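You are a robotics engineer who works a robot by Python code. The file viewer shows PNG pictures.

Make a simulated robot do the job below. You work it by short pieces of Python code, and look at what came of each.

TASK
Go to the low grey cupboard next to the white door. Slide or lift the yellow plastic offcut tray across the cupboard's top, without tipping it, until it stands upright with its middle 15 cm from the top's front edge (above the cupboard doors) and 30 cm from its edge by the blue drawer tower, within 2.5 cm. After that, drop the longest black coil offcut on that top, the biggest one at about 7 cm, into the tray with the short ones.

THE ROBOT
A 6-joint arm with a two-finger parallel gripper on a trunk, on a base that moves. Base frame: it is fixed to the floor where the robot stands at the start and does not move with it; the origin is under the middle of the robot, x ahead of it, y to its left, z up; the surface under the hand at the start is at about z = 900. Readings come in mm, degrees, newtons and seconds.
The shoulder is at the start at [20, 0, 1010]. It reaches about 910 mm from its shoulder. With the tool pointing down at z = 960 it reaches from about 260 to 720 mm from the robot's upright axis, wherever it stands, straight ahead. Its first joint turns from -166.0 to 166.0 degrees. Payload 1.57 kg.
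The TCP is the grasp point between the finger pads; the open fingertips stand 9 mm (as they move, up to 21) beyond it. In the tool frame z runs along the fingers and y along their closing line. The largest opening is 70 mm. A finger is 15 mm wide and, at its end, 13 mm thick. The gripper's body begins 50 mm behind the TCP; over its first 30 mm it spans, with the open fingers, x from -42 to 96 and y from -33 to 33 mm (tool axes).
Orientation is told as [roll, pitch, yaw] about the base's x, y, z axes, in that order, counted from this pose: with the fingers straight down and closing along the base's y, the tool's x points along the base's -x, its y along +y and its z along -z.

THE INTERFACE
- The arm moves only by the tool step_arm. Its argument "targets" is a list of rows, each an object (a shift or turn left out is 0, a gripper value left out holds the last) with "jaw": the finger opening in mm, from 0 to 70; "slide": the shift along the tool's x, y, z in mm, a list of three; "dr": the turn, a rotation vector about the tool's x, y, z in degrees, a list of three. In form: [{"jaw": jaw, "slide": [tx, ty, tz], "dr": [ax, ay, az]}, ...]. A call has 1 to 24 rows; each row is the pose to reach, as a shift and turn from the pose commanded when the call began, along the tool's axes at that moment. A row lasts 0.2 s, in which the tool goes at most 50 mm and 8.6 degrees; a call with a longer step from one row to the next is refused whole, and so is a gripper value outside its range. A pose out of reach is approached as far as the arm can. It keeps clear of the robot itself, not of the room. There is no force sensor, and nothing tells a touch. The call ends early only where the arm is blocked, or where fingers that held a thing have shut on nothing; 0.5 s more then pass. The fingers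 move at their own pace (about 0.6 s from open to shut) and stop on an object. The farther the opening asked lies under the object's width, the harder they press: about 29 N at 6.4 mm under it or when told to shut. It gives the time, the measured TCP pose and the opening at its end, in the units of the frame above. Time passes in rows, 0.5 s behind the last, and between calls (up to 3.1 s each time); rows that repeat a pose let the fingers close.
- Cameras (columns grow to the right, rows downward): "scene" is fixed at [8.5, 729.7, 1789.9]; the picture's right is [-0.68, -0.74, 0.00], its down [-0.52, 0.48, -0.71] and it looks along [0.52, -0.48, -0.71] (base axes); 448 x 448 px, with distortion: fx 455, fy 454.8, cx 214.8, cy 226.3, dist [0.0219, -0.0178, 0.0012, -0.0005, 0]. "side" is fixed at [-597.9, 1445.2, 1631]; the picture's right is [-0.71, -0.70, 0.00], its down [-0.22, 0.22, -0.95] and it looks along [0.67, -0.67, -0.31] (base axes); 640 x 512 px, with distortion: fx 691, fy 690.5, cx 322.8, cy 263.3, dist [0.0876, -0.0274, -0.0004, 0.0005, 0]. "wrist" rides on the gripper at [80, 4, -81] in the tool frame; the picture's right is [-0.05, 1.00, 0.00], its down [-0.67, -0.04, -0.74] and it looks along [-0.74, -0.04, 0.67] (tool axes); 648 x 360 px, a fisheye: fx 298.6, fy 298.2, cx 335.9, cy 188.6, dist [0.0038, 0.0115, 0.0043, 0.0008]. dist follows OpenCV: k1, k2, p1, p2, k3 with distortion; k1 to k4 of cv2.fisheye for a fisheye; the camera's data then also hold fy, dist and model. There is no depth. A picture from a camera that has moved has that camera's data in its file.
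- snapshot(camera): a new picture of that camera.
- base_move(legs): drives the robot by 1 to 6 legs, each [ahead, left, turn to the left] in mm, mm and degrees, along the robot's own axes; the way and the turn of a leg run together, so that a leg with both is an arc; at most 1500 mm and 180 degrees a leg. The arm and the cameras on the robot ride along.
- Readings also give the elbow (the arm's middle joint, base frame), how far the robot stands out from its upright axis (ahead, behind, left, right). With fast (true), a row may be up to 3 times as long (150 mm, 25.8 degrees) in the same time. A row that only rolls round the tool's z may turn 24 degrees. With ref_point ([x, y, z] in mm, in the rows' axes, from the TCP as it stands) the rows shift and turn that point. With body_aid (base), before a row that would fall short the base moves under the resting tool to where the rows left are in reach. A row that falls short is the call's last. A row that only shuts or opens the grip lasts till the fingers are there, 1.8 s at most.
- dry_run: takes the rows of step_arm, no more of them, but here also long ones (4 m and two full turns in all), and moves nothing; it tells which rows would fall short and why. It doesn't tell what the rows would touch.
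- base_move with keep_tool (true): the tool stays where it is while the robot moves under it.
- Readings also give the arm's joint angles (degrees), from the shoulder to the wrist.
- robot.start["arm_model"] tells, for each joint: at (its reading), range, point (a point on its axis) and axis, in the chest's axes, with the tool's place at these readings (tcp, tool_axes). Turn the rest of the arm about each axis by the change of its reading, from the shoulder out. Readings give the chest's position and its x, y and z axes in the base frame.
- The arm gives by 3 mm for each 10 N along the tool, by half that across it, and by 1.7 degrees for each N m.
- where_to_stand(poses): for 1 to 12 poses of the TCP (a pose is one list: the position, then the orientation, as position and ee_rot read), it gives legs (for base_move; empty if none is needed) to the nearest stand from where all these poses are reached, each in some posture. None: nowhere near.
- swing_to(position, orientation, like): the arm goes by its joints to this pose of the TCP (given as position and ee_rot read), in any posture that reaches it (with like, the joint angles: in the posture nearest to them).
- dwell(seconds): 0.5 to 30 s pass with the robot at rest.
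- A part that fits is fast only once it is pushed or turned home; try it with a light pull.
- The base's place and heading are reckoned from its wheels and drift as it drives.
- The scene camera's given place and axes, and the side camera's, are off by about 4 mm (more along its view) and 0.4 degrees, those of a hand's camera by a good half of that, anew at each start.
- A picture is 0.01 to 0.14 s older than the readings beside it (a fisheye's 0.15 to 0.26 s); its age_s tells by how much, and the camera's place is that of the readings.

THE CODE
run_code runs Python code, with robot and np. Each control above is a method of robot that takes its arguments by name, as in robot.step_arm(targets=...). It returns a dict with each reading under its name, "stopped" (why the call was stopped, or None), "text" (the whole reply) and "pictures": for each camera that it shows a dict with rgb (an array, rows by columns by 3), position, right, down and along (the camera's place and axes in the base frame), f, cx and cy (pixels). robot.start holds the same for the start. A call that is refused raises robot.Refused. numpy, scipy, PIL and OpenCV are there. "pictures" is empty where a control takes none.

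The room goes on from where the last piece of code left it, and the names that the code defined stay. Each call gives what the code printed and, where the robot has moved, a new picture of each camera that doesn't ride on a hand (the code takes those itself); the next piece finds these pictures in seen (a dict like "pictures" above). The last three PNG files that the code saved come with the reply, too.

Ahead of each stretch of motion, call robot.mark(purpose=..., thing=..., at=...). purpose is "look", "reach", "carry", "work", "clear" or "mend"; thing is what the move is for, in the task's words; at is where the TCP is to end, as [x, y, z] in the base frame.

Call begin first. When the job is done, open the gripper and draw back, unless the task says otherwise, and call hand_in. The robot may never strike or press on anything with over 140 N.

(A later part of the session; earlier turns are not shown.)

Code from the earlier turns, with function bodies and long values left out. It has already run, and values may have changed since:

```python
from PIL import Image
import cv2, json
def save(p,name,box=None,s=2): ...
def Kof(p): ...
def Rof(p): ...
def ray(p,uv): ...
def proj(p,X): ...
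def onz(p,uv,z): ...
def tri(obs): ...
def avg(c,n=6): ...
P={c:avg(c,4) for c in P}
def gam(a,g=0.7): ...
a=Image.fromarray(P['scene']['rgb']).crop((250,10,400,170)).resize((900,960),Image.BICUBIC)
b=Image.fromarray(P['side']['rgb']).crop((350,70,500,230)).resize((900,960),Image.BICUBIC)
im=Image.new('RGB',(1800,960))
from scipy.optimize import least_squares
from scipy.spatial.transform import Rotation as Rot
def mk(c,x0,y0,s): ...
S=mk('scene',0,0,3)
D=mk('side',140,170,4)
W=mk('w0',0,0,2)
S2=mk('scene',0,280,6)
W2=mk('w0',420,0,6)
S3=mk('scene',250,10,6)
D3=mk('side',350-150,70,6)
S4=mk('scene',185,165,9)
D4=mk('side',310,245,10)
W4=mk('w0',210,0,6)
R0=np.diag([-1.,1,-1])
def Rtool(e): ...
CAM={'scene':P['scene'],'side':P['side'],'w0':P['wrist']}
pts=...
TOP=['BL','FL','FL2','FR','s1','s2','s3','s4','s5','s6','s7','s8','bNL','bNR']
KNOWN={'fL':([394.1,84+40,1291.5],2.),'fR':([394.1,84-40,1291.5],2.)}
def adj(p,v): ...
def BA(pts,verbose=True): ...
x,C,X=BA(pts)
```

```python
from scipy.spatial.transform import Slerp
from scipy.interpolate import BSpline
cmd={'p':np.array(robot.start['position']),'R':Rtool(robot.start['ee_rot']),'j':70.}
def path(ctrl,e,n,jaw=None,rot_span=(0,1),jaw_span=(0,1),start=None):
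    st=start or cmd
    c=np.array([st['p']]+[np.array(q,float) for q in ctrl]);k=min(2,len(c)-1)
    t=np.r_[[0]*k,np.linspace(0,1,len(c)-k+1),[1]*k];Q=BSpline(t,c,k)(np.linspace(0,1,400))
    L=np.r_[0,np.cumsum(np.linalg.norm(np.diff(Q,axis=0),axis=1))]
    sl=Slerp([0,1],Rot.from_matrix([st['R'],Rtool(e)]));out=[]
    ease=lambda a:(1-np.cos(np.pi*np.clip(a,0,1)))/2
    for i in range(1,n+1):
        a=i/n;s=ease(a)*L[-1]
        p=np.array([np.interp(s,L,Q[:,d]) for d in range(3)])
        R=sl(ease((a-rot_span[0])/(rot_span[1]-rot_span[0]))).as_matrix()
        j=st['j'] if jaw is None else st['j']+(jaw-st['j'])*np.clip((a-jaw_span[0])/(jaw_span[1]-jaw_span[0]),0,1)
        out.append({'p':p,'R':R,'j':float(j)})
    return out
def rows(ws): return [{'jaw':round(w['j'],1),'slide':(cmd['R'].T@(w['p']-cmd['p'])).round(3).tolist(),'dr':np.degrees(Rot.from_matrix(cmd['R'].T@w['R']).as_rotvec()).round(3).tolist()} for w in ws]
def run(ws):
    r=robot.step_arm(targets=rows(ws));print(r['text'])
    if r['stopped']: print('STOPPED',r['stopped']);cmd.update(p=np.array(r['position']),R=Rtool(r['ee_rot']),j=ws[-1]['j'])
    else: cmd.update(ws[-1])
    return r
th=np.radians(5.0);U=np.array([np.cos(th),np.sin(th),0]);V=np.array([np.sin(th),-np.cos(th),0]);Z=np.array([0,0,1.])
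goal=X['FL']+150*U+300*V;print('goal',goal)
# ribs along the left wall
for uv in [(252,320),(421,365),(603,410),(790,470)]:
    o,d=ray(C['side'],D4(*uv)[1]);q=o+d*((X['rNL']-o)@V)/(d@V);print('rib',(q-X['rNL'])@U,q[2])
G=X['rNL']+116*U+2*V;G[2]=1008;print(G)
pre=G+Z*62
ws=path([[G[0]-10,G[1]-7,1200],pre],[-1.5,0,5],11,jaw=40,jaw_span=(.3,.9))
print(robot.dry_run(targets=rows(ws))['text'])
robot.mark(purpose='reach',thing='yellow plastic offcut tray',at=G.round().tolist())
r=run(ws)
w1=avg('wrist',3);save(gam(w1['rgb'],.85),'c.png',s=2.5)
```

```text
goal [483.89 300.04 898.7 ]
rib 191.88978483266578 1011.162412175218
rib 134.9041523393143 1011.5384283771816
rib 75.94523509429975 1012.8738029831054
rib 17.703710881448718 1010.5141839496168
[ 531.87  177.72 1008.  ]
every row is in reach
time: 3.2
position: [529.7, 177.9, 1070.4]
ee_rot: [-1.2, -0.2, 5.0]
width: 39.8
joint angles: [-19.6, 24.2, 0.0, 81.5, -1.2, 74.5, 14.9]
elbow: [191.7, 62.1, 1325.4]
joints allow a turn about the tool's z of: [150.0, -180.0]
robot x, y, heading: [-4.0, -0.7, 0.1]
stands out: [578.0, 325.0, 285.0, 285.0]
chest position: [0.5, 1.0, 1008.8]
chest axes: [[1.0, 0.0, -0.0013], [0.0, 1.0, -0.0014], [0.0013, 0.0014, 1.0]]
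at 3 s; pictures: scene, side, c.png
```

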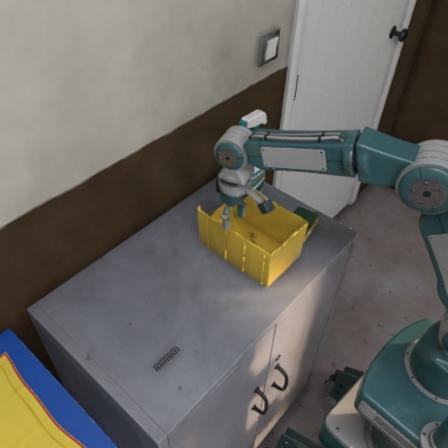

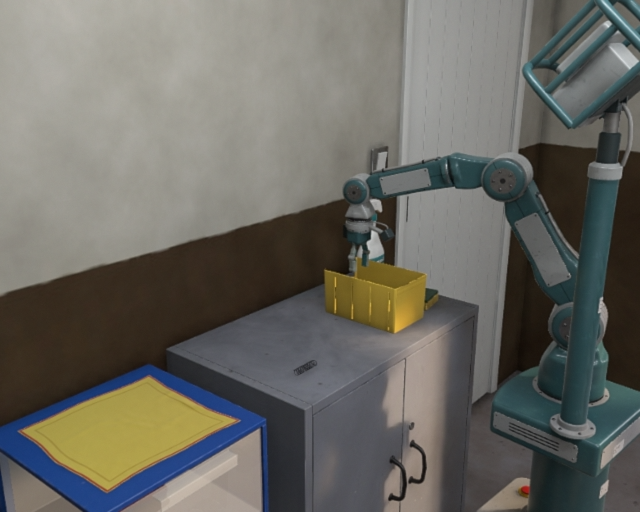

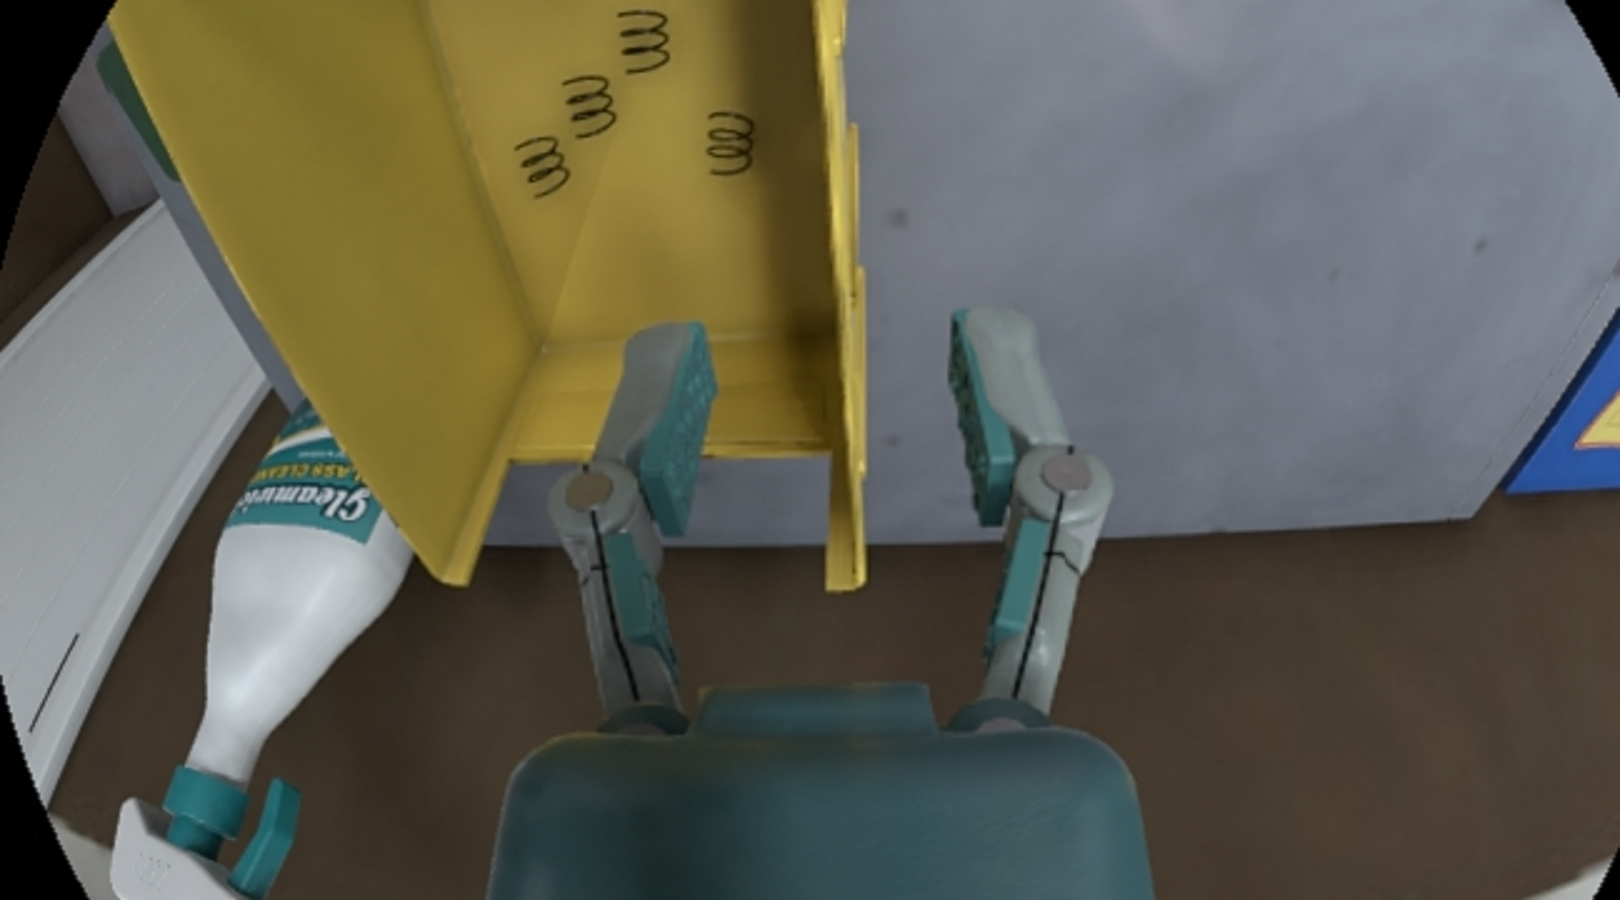

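```python
CAM['w1']=w1;W5=mk('w1',0,0,2.5)
for k,uv in {'s5':(897,217),'s1':(1481,245),'s6':(1334,274),'BL':(1472,517),'blue':(1505,494),'cloth':(1575,448),'rFL':(866,586),'rFR':(441,583),'hingeT':(31,731),'hingeB':(78,634)}.items(): pts[k].append(W5(*uv))
x,C,X=BA(pts)
for uv in [(828,20),(836,100),(842,200),(848,300),(853,400),(858,500)]:
    q=onz(C['w1'],W5(*uv)[1],1021);print(q,(q-G)@U,(q-G)@V)
```

```text
[[ 3.62 -3.44  2.33  0.05 -0.52  0.11]
 [ 0.05  1.6   6.43  0.36 -0.04  0.02]
 [ 2.97  1.36  2.63  0.05  0.18  0.01]] 901.0385260673731 24.86522034493501
BL [752.4 622.4 901. ] [array([ 0.3, -0.3]), array([-0.1,  0.1]), array([-0. , -0.2]), array([-0. ,  0.1])]
FL [308.2 583.4 901. ] [array([-0. ,  0.5]), array([-0. , -0.4])]
FL2 [310.3 560.2 900.9] [array([0.1, 0.2]), array([-0.1, -0.4])]
FR [ 371.5 -155.1  901. ] [array([-0.3, -0.2]), array([ 0.1, -0. ])]
s1 [557.3 470.6 901. ] [array([ 0.1, -0. ]), array([0.1, 0.2]), array([0.2, 0. ]), array([-0. ,  0.1])]
s2 [547.6 584.9 901.1] [array([ 0.1, -0. ]), array([0.2, 0.4]), array([0.1, 0.4])]
s3 [363.8 484.1 901.1] [array([ 0.1, -0. ]), array([-0.1,  0.1])]
s4 [402.5 404.5 901. ] [array([ 0., -0.]), array([0., 0.])]
s5 [586.9 198.8 900.9] [array([ 0.3, -0.2]), array([0.5, 0. ]), array([0.2, 0.2])]
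s6 [588.4 392.9 901.1] [array([-0.1,  0.1]), array([0. , 0.1]), array([-0.1, -0.1])]
s7 [742.   56.4 901. ] [array([ 0.2, -0.1]), array([0.1, 0.1])]
s8 [787.1  27.  901. ] [array([0.1, 0.2]), array([0. , 0.2])]
cloth [693.  706.  884.2] [array([-0.2,  0.1]), array([0.3, 0.1]), array([0.2, 0.2]), array([-0.2, -0. ])]
cloth2 [393.9 682.7 882.8] [array([-0.2, -0.2]), array([-0.1, -0.3])]
blue [748.  673.  881.5] [array([-0.1, -0.1]), array([0., 0.]), array([-0.3,  0.1]), array([ 0.2, -0.2])]
rNL [ 415.3  169.8 1023.7] [array([0.4, 0.2]), array([-0.1, -0. ]), array([0. , 0.2])]
rNR [ 427.3   22.4 1023.5] [array([-0.1, -0.4]), array([-0. ,  0.2]), array([ 0. , -0.1])]
rFL [ 642.1  190.1 1027.1] [array([-0.1,  0.3]), array([-0.3, -0.2]), array([-0.4, -0.7]), array([0. , 0.3])]
rFR [ 656.8   42.6 1026.7] [array([ 0.4, -0.7]), array([ 0.4, -0.6]), array([0. , 0.3]), array([ 0.4, -0.4])]
bNL [417.4 162.8 901.1] [array([ 0.1, -0.1]), array([-0.1,  0.1])]
bNR [429.   26.3 901.3] [array([-0.4,  0.4]), array([-0.2,  0.8]), array([-0.5, -0. ])]
hingeT [ 840.2 -418.5 1097.4] [array([-0.2,  0.5]), array([-0.3,  0.1]), array([-0.6,  0.1]), array([0. , 0.1])]
hingeB [ 836.3 -413.4 1010.6] [array([-0.2,  0.1]), array([-0. , -0.6]), array([-0.2, -0.4]), array([0.2, 0. ])]
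hub [ 385.5  119.7 1489.3] [array([-0.1,  0. ]), array([ 0.1, -0. ])]
sc1 [ 313.1   92.  1487.8] [array([ 0.1, -0. ]), array([-0.1,  0. ])]
sc2 [ 322.    92.8 1454.6] [array([ 0., -0.]), array([-0.,  0.])]
sw1 [ 821.5 -280.  1285.6] [array([ 0.2, -0. ]), array([-0.2,  0. ]), array([ 0., -0.])]
fL [ 393.2  124.1 1292.1] [array([-0.1, -0.2]), array([0.1, 0.3])]
fR [ 392.8   43.4 1291.9] [array([-0.3, -0.1]), array([0.2, 0.1])]
lock [343.1 173.  670.6] [array([-0.2, -0. ]), array([ 0.2, -0. ])]
coil [430.6 464.8 908.4] [array([-0. , -0.2]), array([-0.2,  0. ]), array([ 0. , -0.2])]
[ 482.52  174.89 1021.  ] -49.406117093749536 -1.4861087260680934
[ 497.57  176.68 1021.  ] -34.25588889018099 -1.9578080941899345
[ 518.26  178.43 1021.  ] -13.49197466147645 -1.90049467303675
[ 542.11  180.5  1021.  ] 10.441114685498507 -1.8773916168218217
[ 570.96  182.8  1021.  ] 39.38800456584284 -1.6618180060481709
[ 608.03  185.82 1021.  ] 76.57643425148014 -1.4369815604123206
at 3 s; pictures: none, as the robot has not moved
```

```python
G2=G-1.0*V-2*U;G2[2]=1009
robot.mark(purpose='reach',thing='yellow plastic offcut tray',at=G2.round().tolist())
ws=path([G2],[-1.5,0,5],5,jaw=22,jaw_span=(.3,1))
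ws.append(dict(ws[-1],j=0.))
r=run(ws)
w2=avg('wrist',2);save(gam(w2['rgb'],.85),'c.png',s=2)
save(avg('side',2),'b.png',(270,200,460,360),s=6)
```

```text
time: 5.0
position: [527.8, 179.1, 1011.4]
ee_rot: [-1.5, -0.1, 5.1]
width: 3.3
joint angles: [-19.9, 26.5, 0.0, 87.7, -1.7, 65.9, 15.6]
elbow: [202.6, 64.8, 1318.0]
joints allow a turn about the tool's z of: [150.0, -180.0]
robot x, y, heading: [-4.0, -0.7, 0.1]
stands out: [579.0, 325.0, 285.0, 285.0]
chest position: [2.2, 2.0, 1007.9]
chest axes: [[1.0, 0.0, -0.0014], [0.0, 1.0, -0.0014], [0.0014, 0.0014, 1.0]]
at 5 s; pictures: scene, side, c.png, b.png
```

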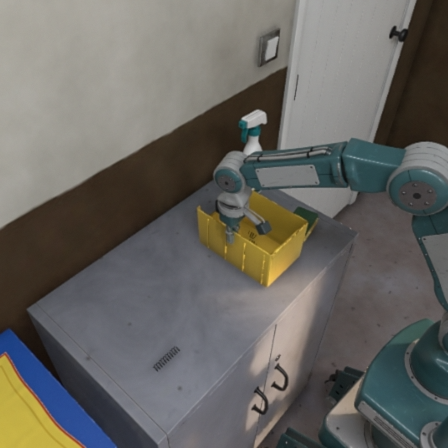

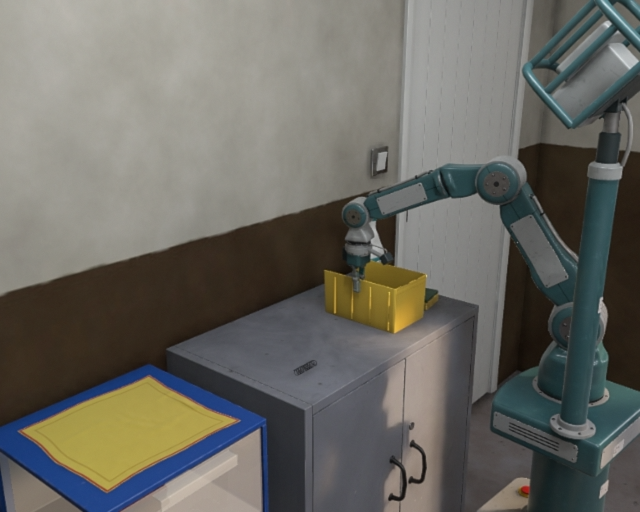

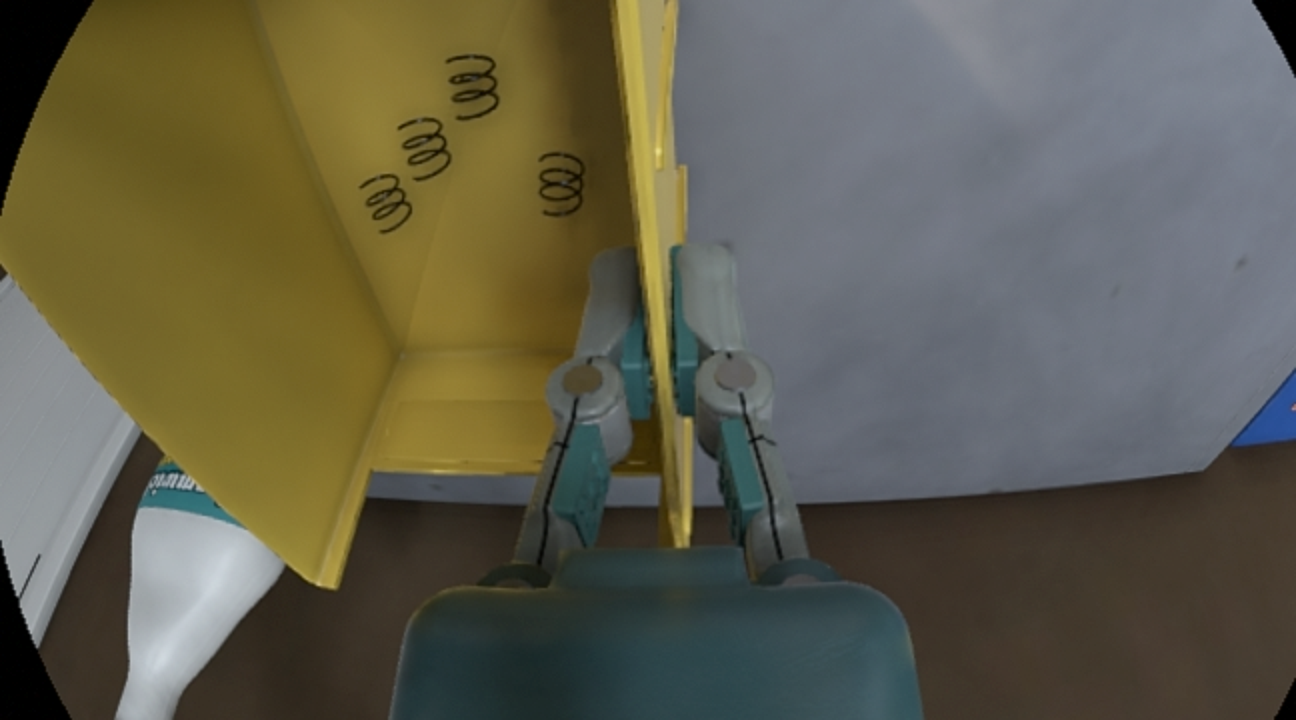

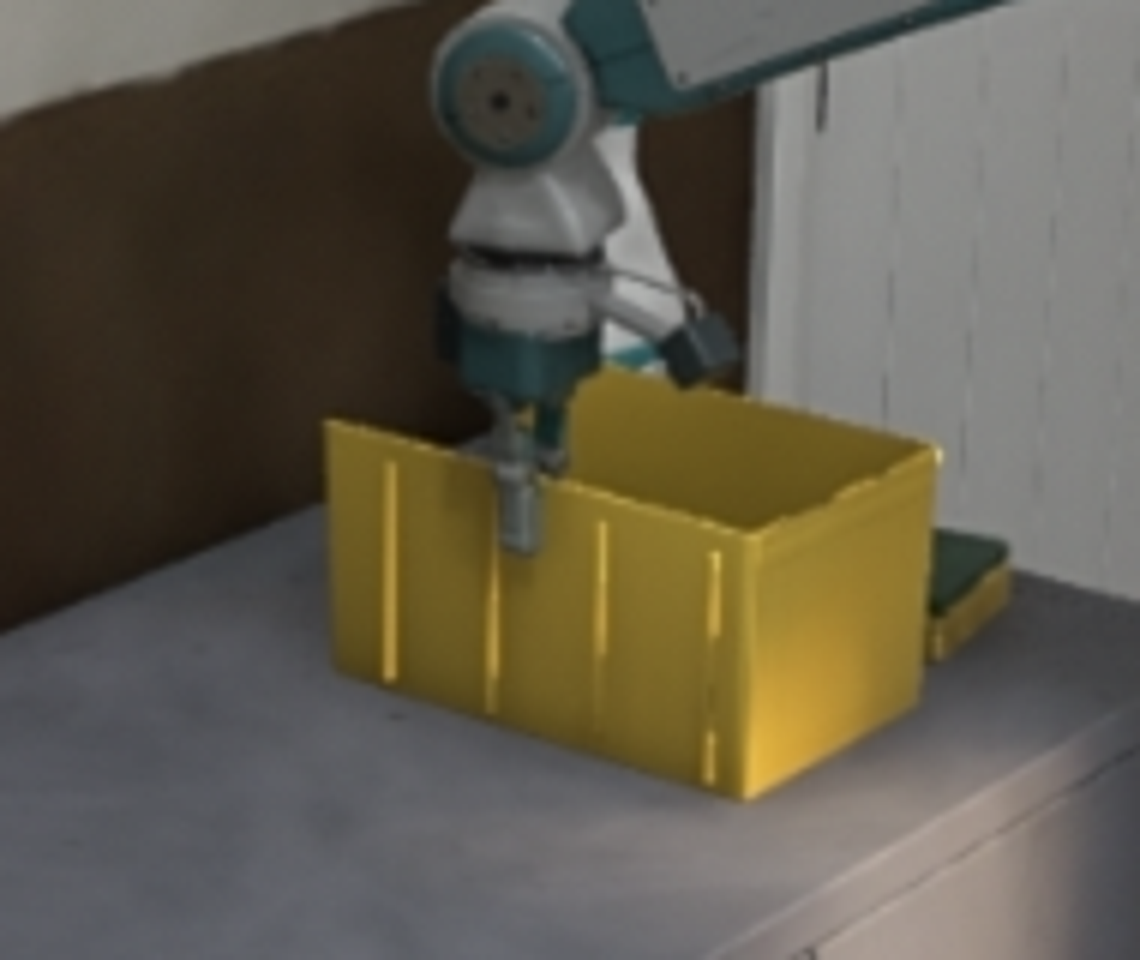

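```python
dl=np.array([483.8-537,298.8-106,0]);E=G2+dl+Z*1.0
robot.mark(purpose='carry',thing='yellow plastic offcut tray',at=E.round().tolist())
ws=path([G2+Z*16+dl*.03,G2+dl*.5+Z*16,G2+dl*.97+Z*16,E],[-1.5,0,5],16)
r=run(ws)
w3=avg('wrist',2);save(gam(w3['rgb'],.85),'c.png',s=2)
sd=avg('side',3);sc=avg('scene',3)
save(sd,'b.png',(220,270,400,420),s=7);save(sc,'a.png',(110,220,290,400),s=7)
```

```text
time: 8.6
position: [477.1, 368.7, 1024.9]
ee_rot: [-2.3, -0.6, 5.2]
width: 3.8
joint angles: [-39.7, 34.4, 0.0, 72.9, -2.3, 73.5, 35.3]
elbow: [203.0, 148.6, 1288.9]
joints allow a turn about the tool's z of: [130.0, -200.0]
robot x, y, heading: [-4.0, -0.8, 0.1]
stands out: [529.0, 325.0, 432.0, 285.0]
chest position: [0.6, -0.2, 1008.6]
chest axes: [[1.0, 0.0, -0.0001], [0.0, 1.0, -0.0002], [0.0001, 0.0002, 1.0]]
at 9 s; pictures: scene, side, c.png, b.png, a.png
```

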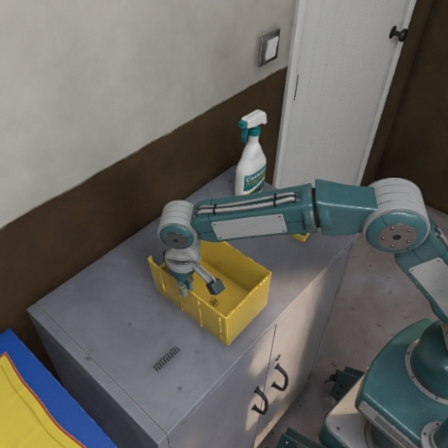

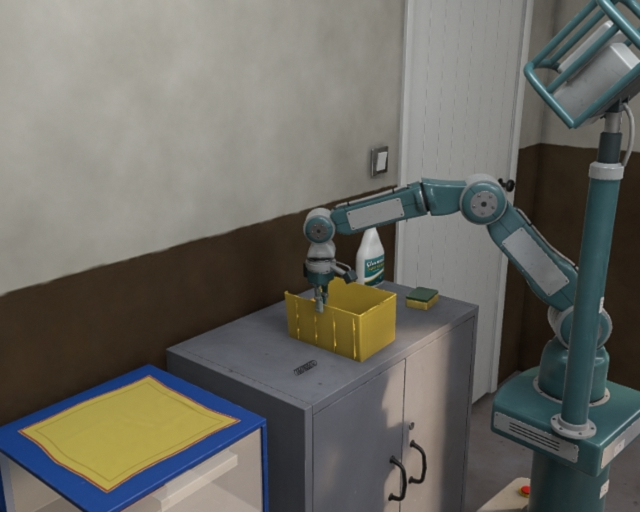

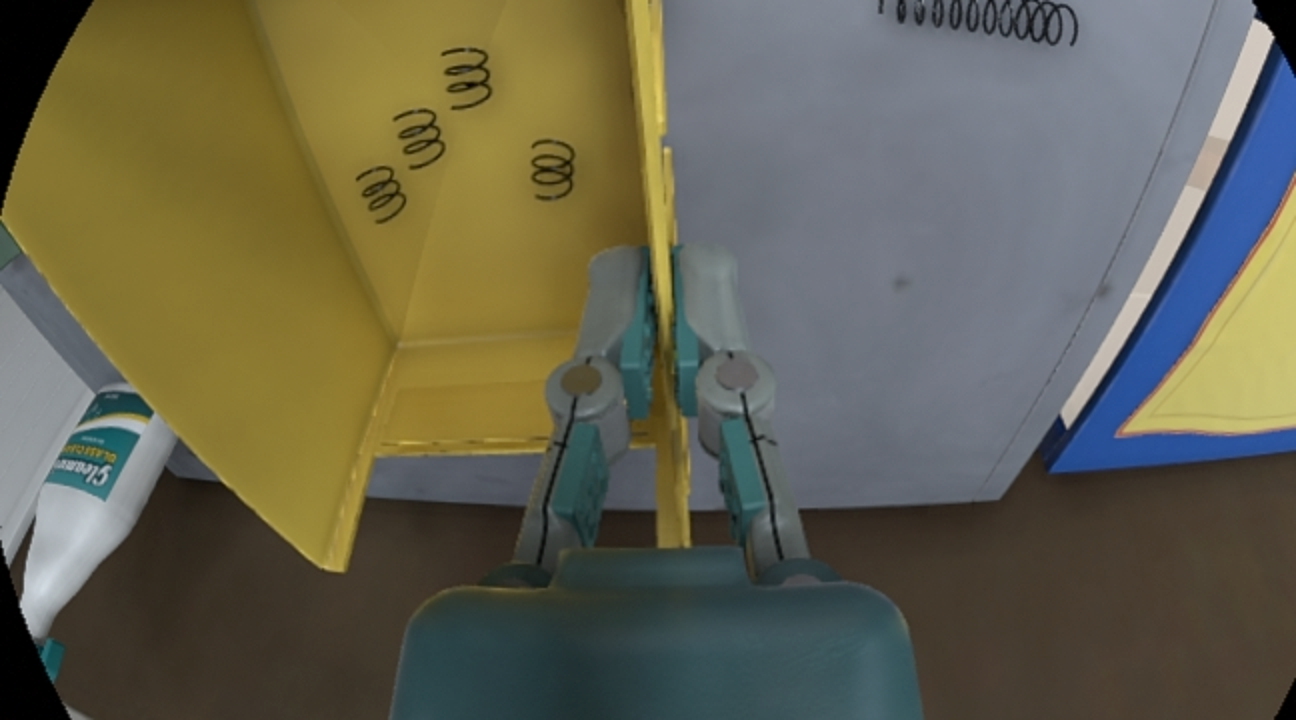

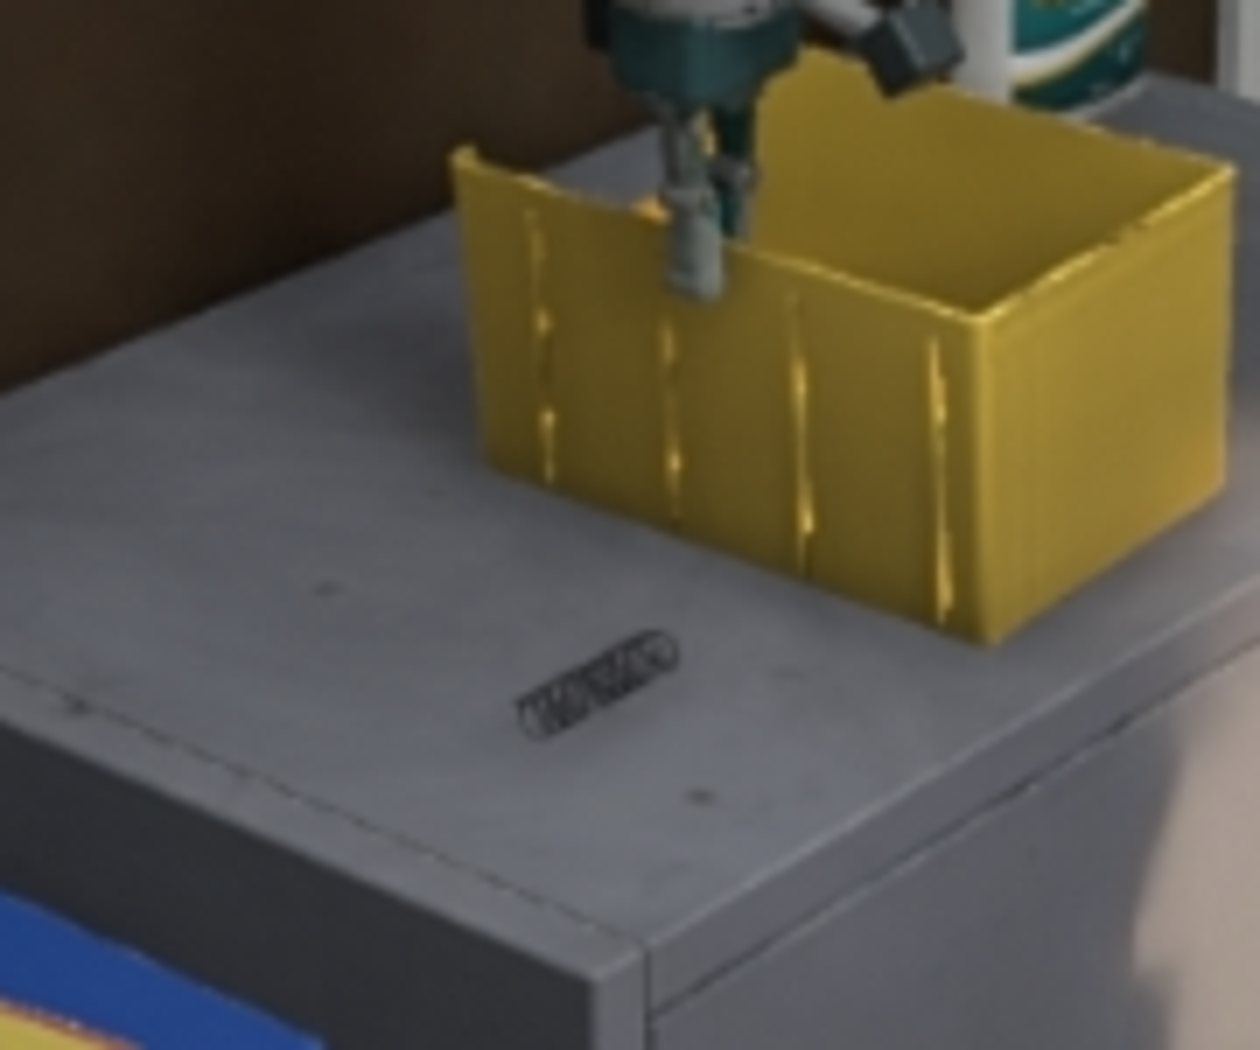

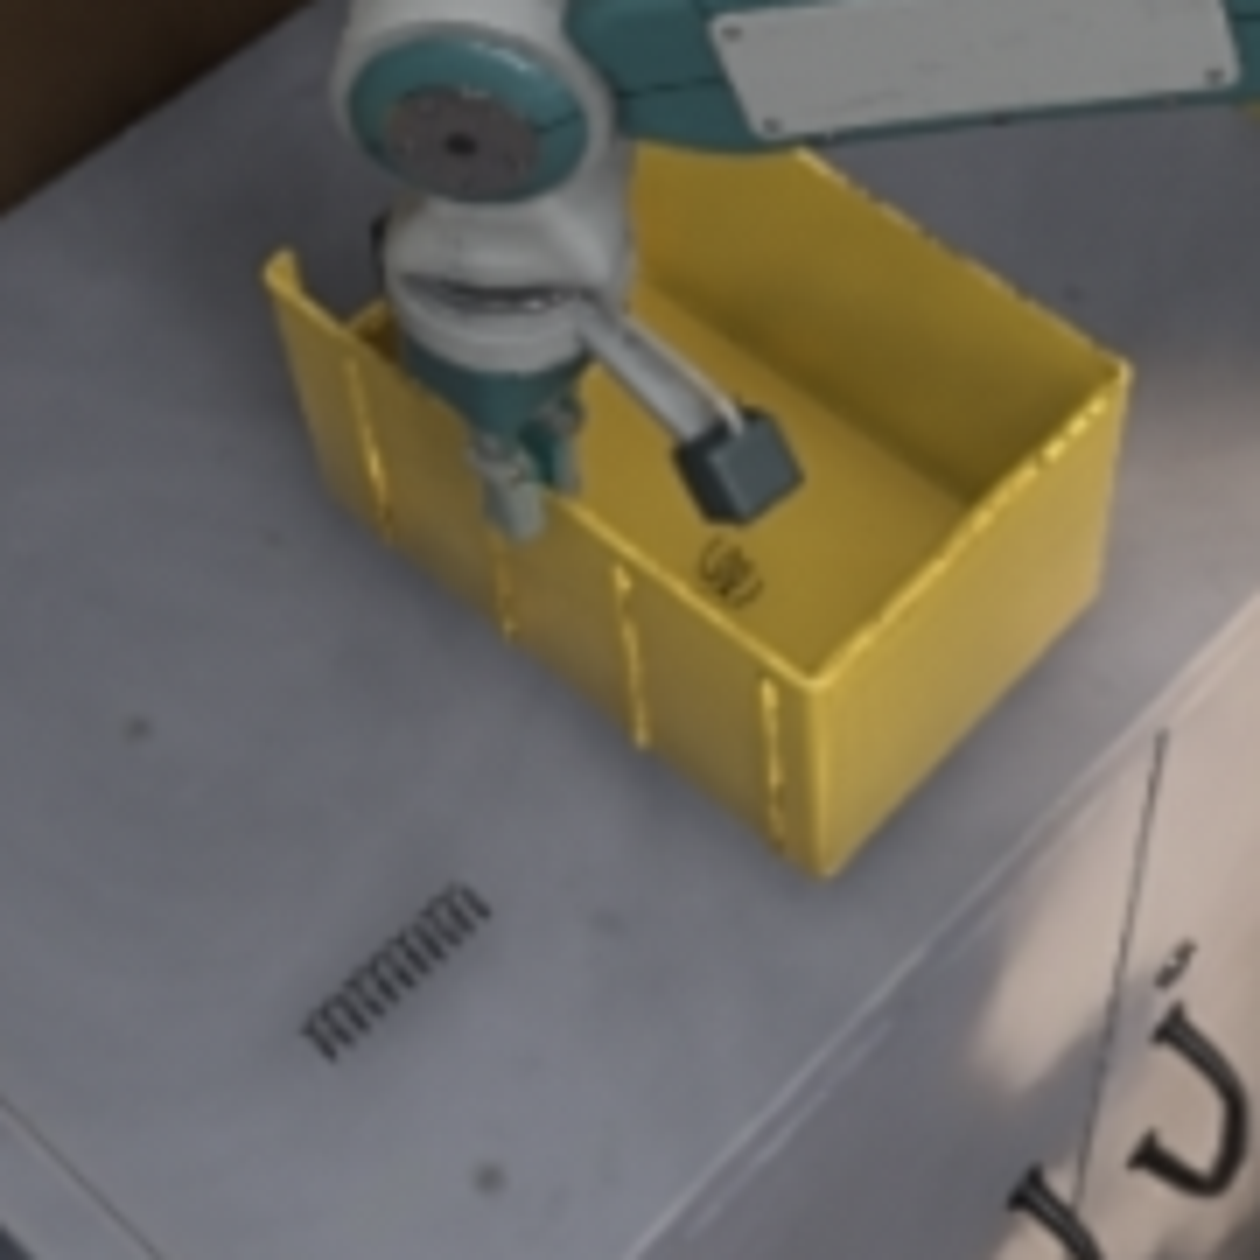

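```python
for w in ws: print(w['p'])
print({k:v for k,v in r.items() if k not in('pictures','text')})
q=robot.snapshot(camera='wrist');print(q['text'])
S6=mk('scene',110,220,7);D6=mk('side',220,270,7)
def T(*o): return tri([(C[c],u) for c,u in o])
print('rNL',T(S6(813,690),D6(978,322)))
print('rNR',T(S6(1134,368),D6(1236,166)))
print('rFL',T(S6(263,272),D6(451,155)))
print('bNL',T(S6(824,881),D6(990,647)))
print('bNR',T(S6(1098,592),D6(1224,488)))
print('finger',T(S6(524,530),D6(698,293)))
a=Image.fromarray(w2['rgb']).crop((250,60,410,280)).resize((800,1100),Image.BICUBIC)
b=Image.fromarray(w3['rgb']).crop((250,60,410,280)).resize((800,1100),Image.BICUBIC)
im=Image.new('RGB',(1600,1100));im.paste(a,(0,0));im.paste(b,(800,0));im.save('c.png')
save(sd,'b.png',(270,200,410,370),s=7)
```

```text
[ 529.56  179.35 1010.82]
[ 528.54  183.07 1015.33]
[ 526.29  191.22 1019.96]
[ 522.94  203.37 1023.15]
[ 518.74  218.59 1024.73]
[ 513.92  236.05 1025.  ]
[ 508.69  254.99 1025.  ]
[ 503.26  274.69 1025.  ]
[ 497.82  294.39 1025.  ]
[ 492.59  313.34 1025.  ]
[ 487.78  330.79 1024.77]
[ 483.57  346.02 1023.34]
[ 480.2   358.25 1020.42]
[ 477.91  366.57 1016.12]
[ 476.83  370.47 1011.8 ]
[ 476.59  371.34 1010.  ]
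{'stopped': None, 'time': 8.6, 'position': [477.1, 368.7, 1024.9], 'ee_rot': [-2.3, -0.6, 5.2], 'width': 3.8, 'joint angles': [-39.7, 34.4, 0.0, 72.9, -2.3, 73.5, 35.3], 'elbow': [203.0, 148.6, 1288.9], "joints allow a turn about the tool's z of": [130.0, -200.0], 'robot x, y, heading': [-4.0, -0.8, 0.1], 'stands out': [529.0, 325.0, 432.0, 285.0], 'chest position': [0.6, -0.2, 1008.6], 'chest axes': [[1.0, 0.0, -0.0001], [0.0, 1.0, -0.0002], [0.0001, 0.0002, 1.0]]}
taken
rNL (array([ 363.6,  357.9, 1023.3]), [array([-0., -0.]), array([ 0., -0.])])
rNR (array([ 376. ,  211.2, 1034.2]), [array([-0.2, -0. ]), array([ 0.2, -0. ])])
rFL (array([ 592.4,  379.5, 1025.6]), [array([-0., -0.]), array([ 0., -0.])])
bNL (array([366.6, 345.9, 902.4]), [array([ 0., -0.]), array([-0., -0.])])
bNR (array([379.1, 207.9, 911.2]), [array([-0.2, -0. ]), array([ 0.2, -0. ])])
finger (array([ 472. ,  375.7, 1007. ]), [array([-0.6, -0.1]), array([0.5, 0.1])])
at 9 s; pictures: c.png, b.png
```

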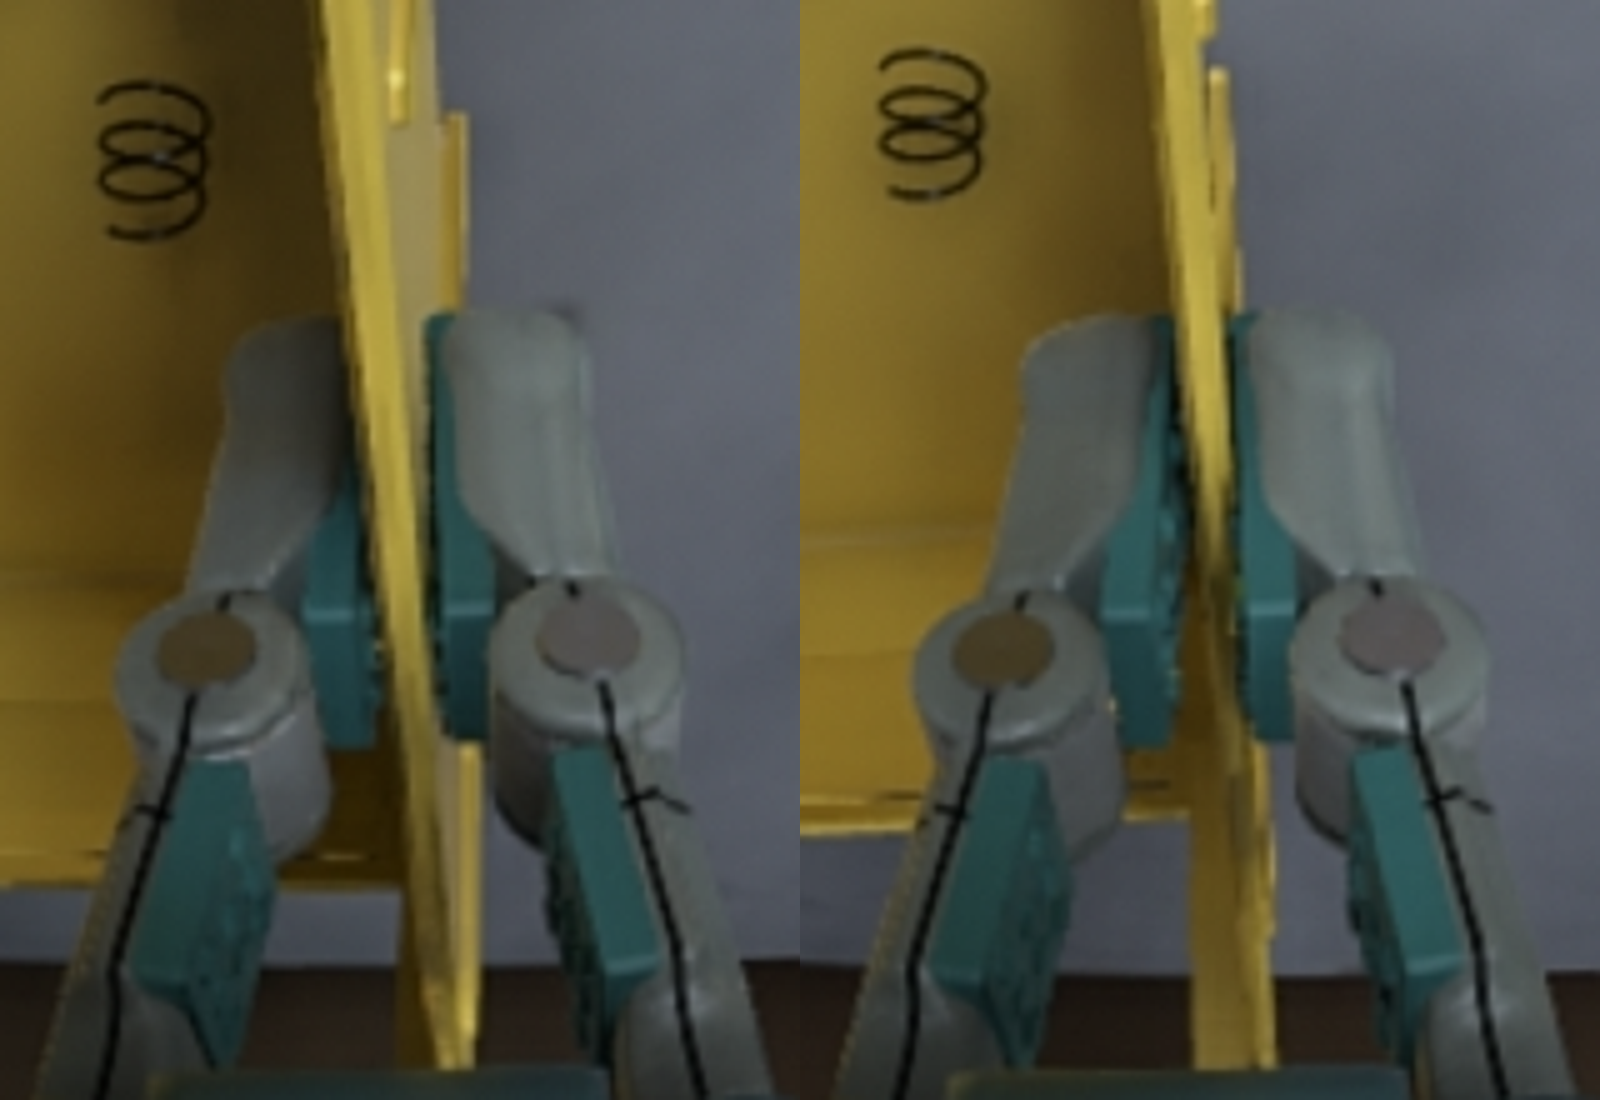

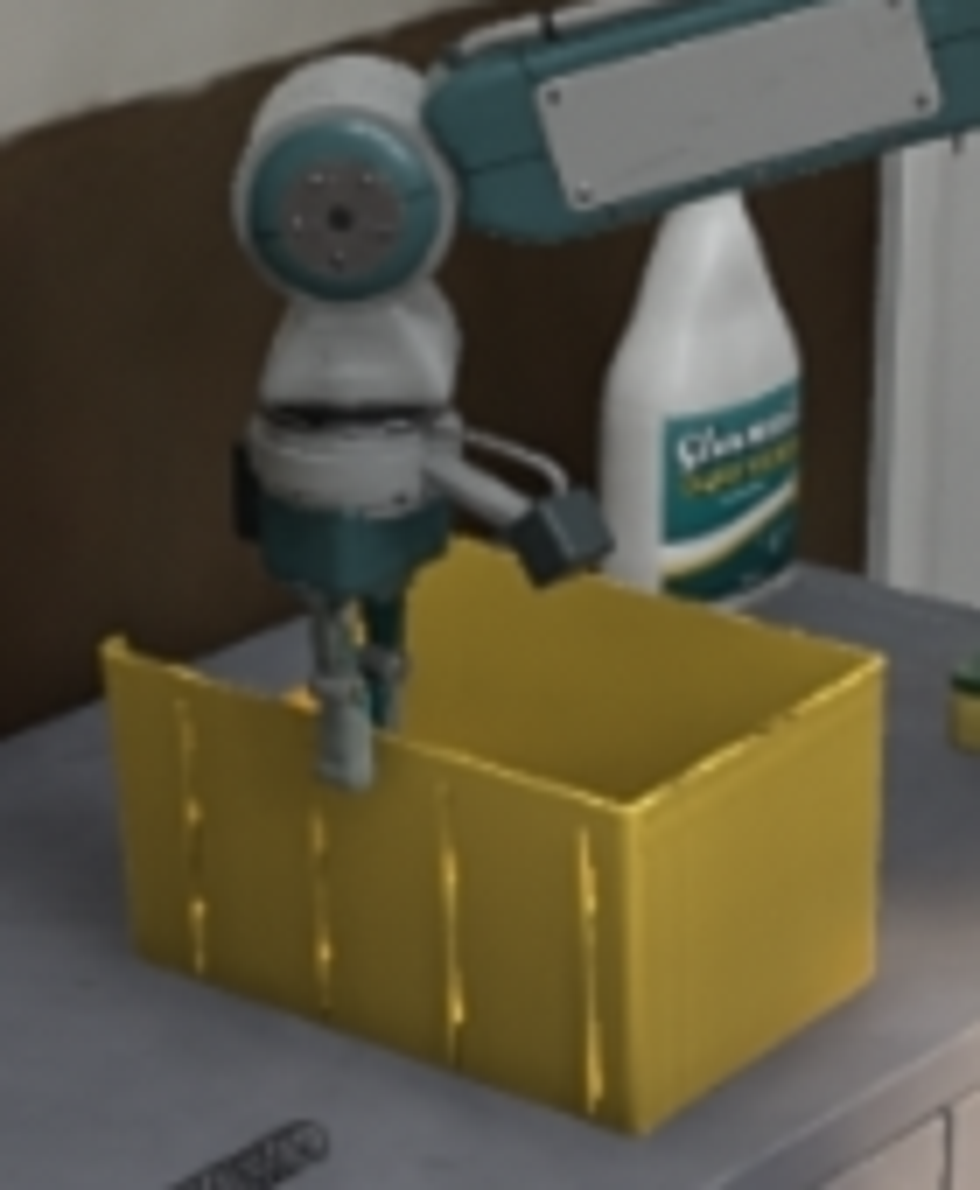

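```python
E2=E.copy();E2[2]=1024.5
robot.mark(purpose='mend',thing='yellow plastic offcut tray',at=E2.round().tolist())
r=run(path([E2],[0,0,5],5))
w4=avg('wrist',2);save(gam(w4['rgb'],.85),'c.png',s=2)
sd=avg('side',3);sc=avg('scene',3)
save(sd,'b.png',(220,270,400,420),s=7);save(sc,'a.png',(110,220,290,400),s=7)
```

```text
time: 10.5
position: [474.8, 369.0, 1026.3]
ee_rot: [0.0, 0.0, 5.0]
width: 2.8
joint angles: [-39.0, 33.3, 0.0, 74.3, 0.0, 72.3, 34.0]
elbow: [198.5, 142.9, 1291.1]
joints allow a turn about the tool's z of: [130.0, -200.0]
robot x, y, heading: [-4.0, -0.7, 0.1]
stands out: [530.0, 326.0, 425.0, 285.0]
chest position: [0.9, 2.5, 1009.1]
chest axes: [[1.0, 0.0, -0.0013], [0.0, 1.0, -0.0023], [0.0013, 0.0023, 1.0]]
at 10 s; pictures: scene, side, c.png, b.png, a.png
```

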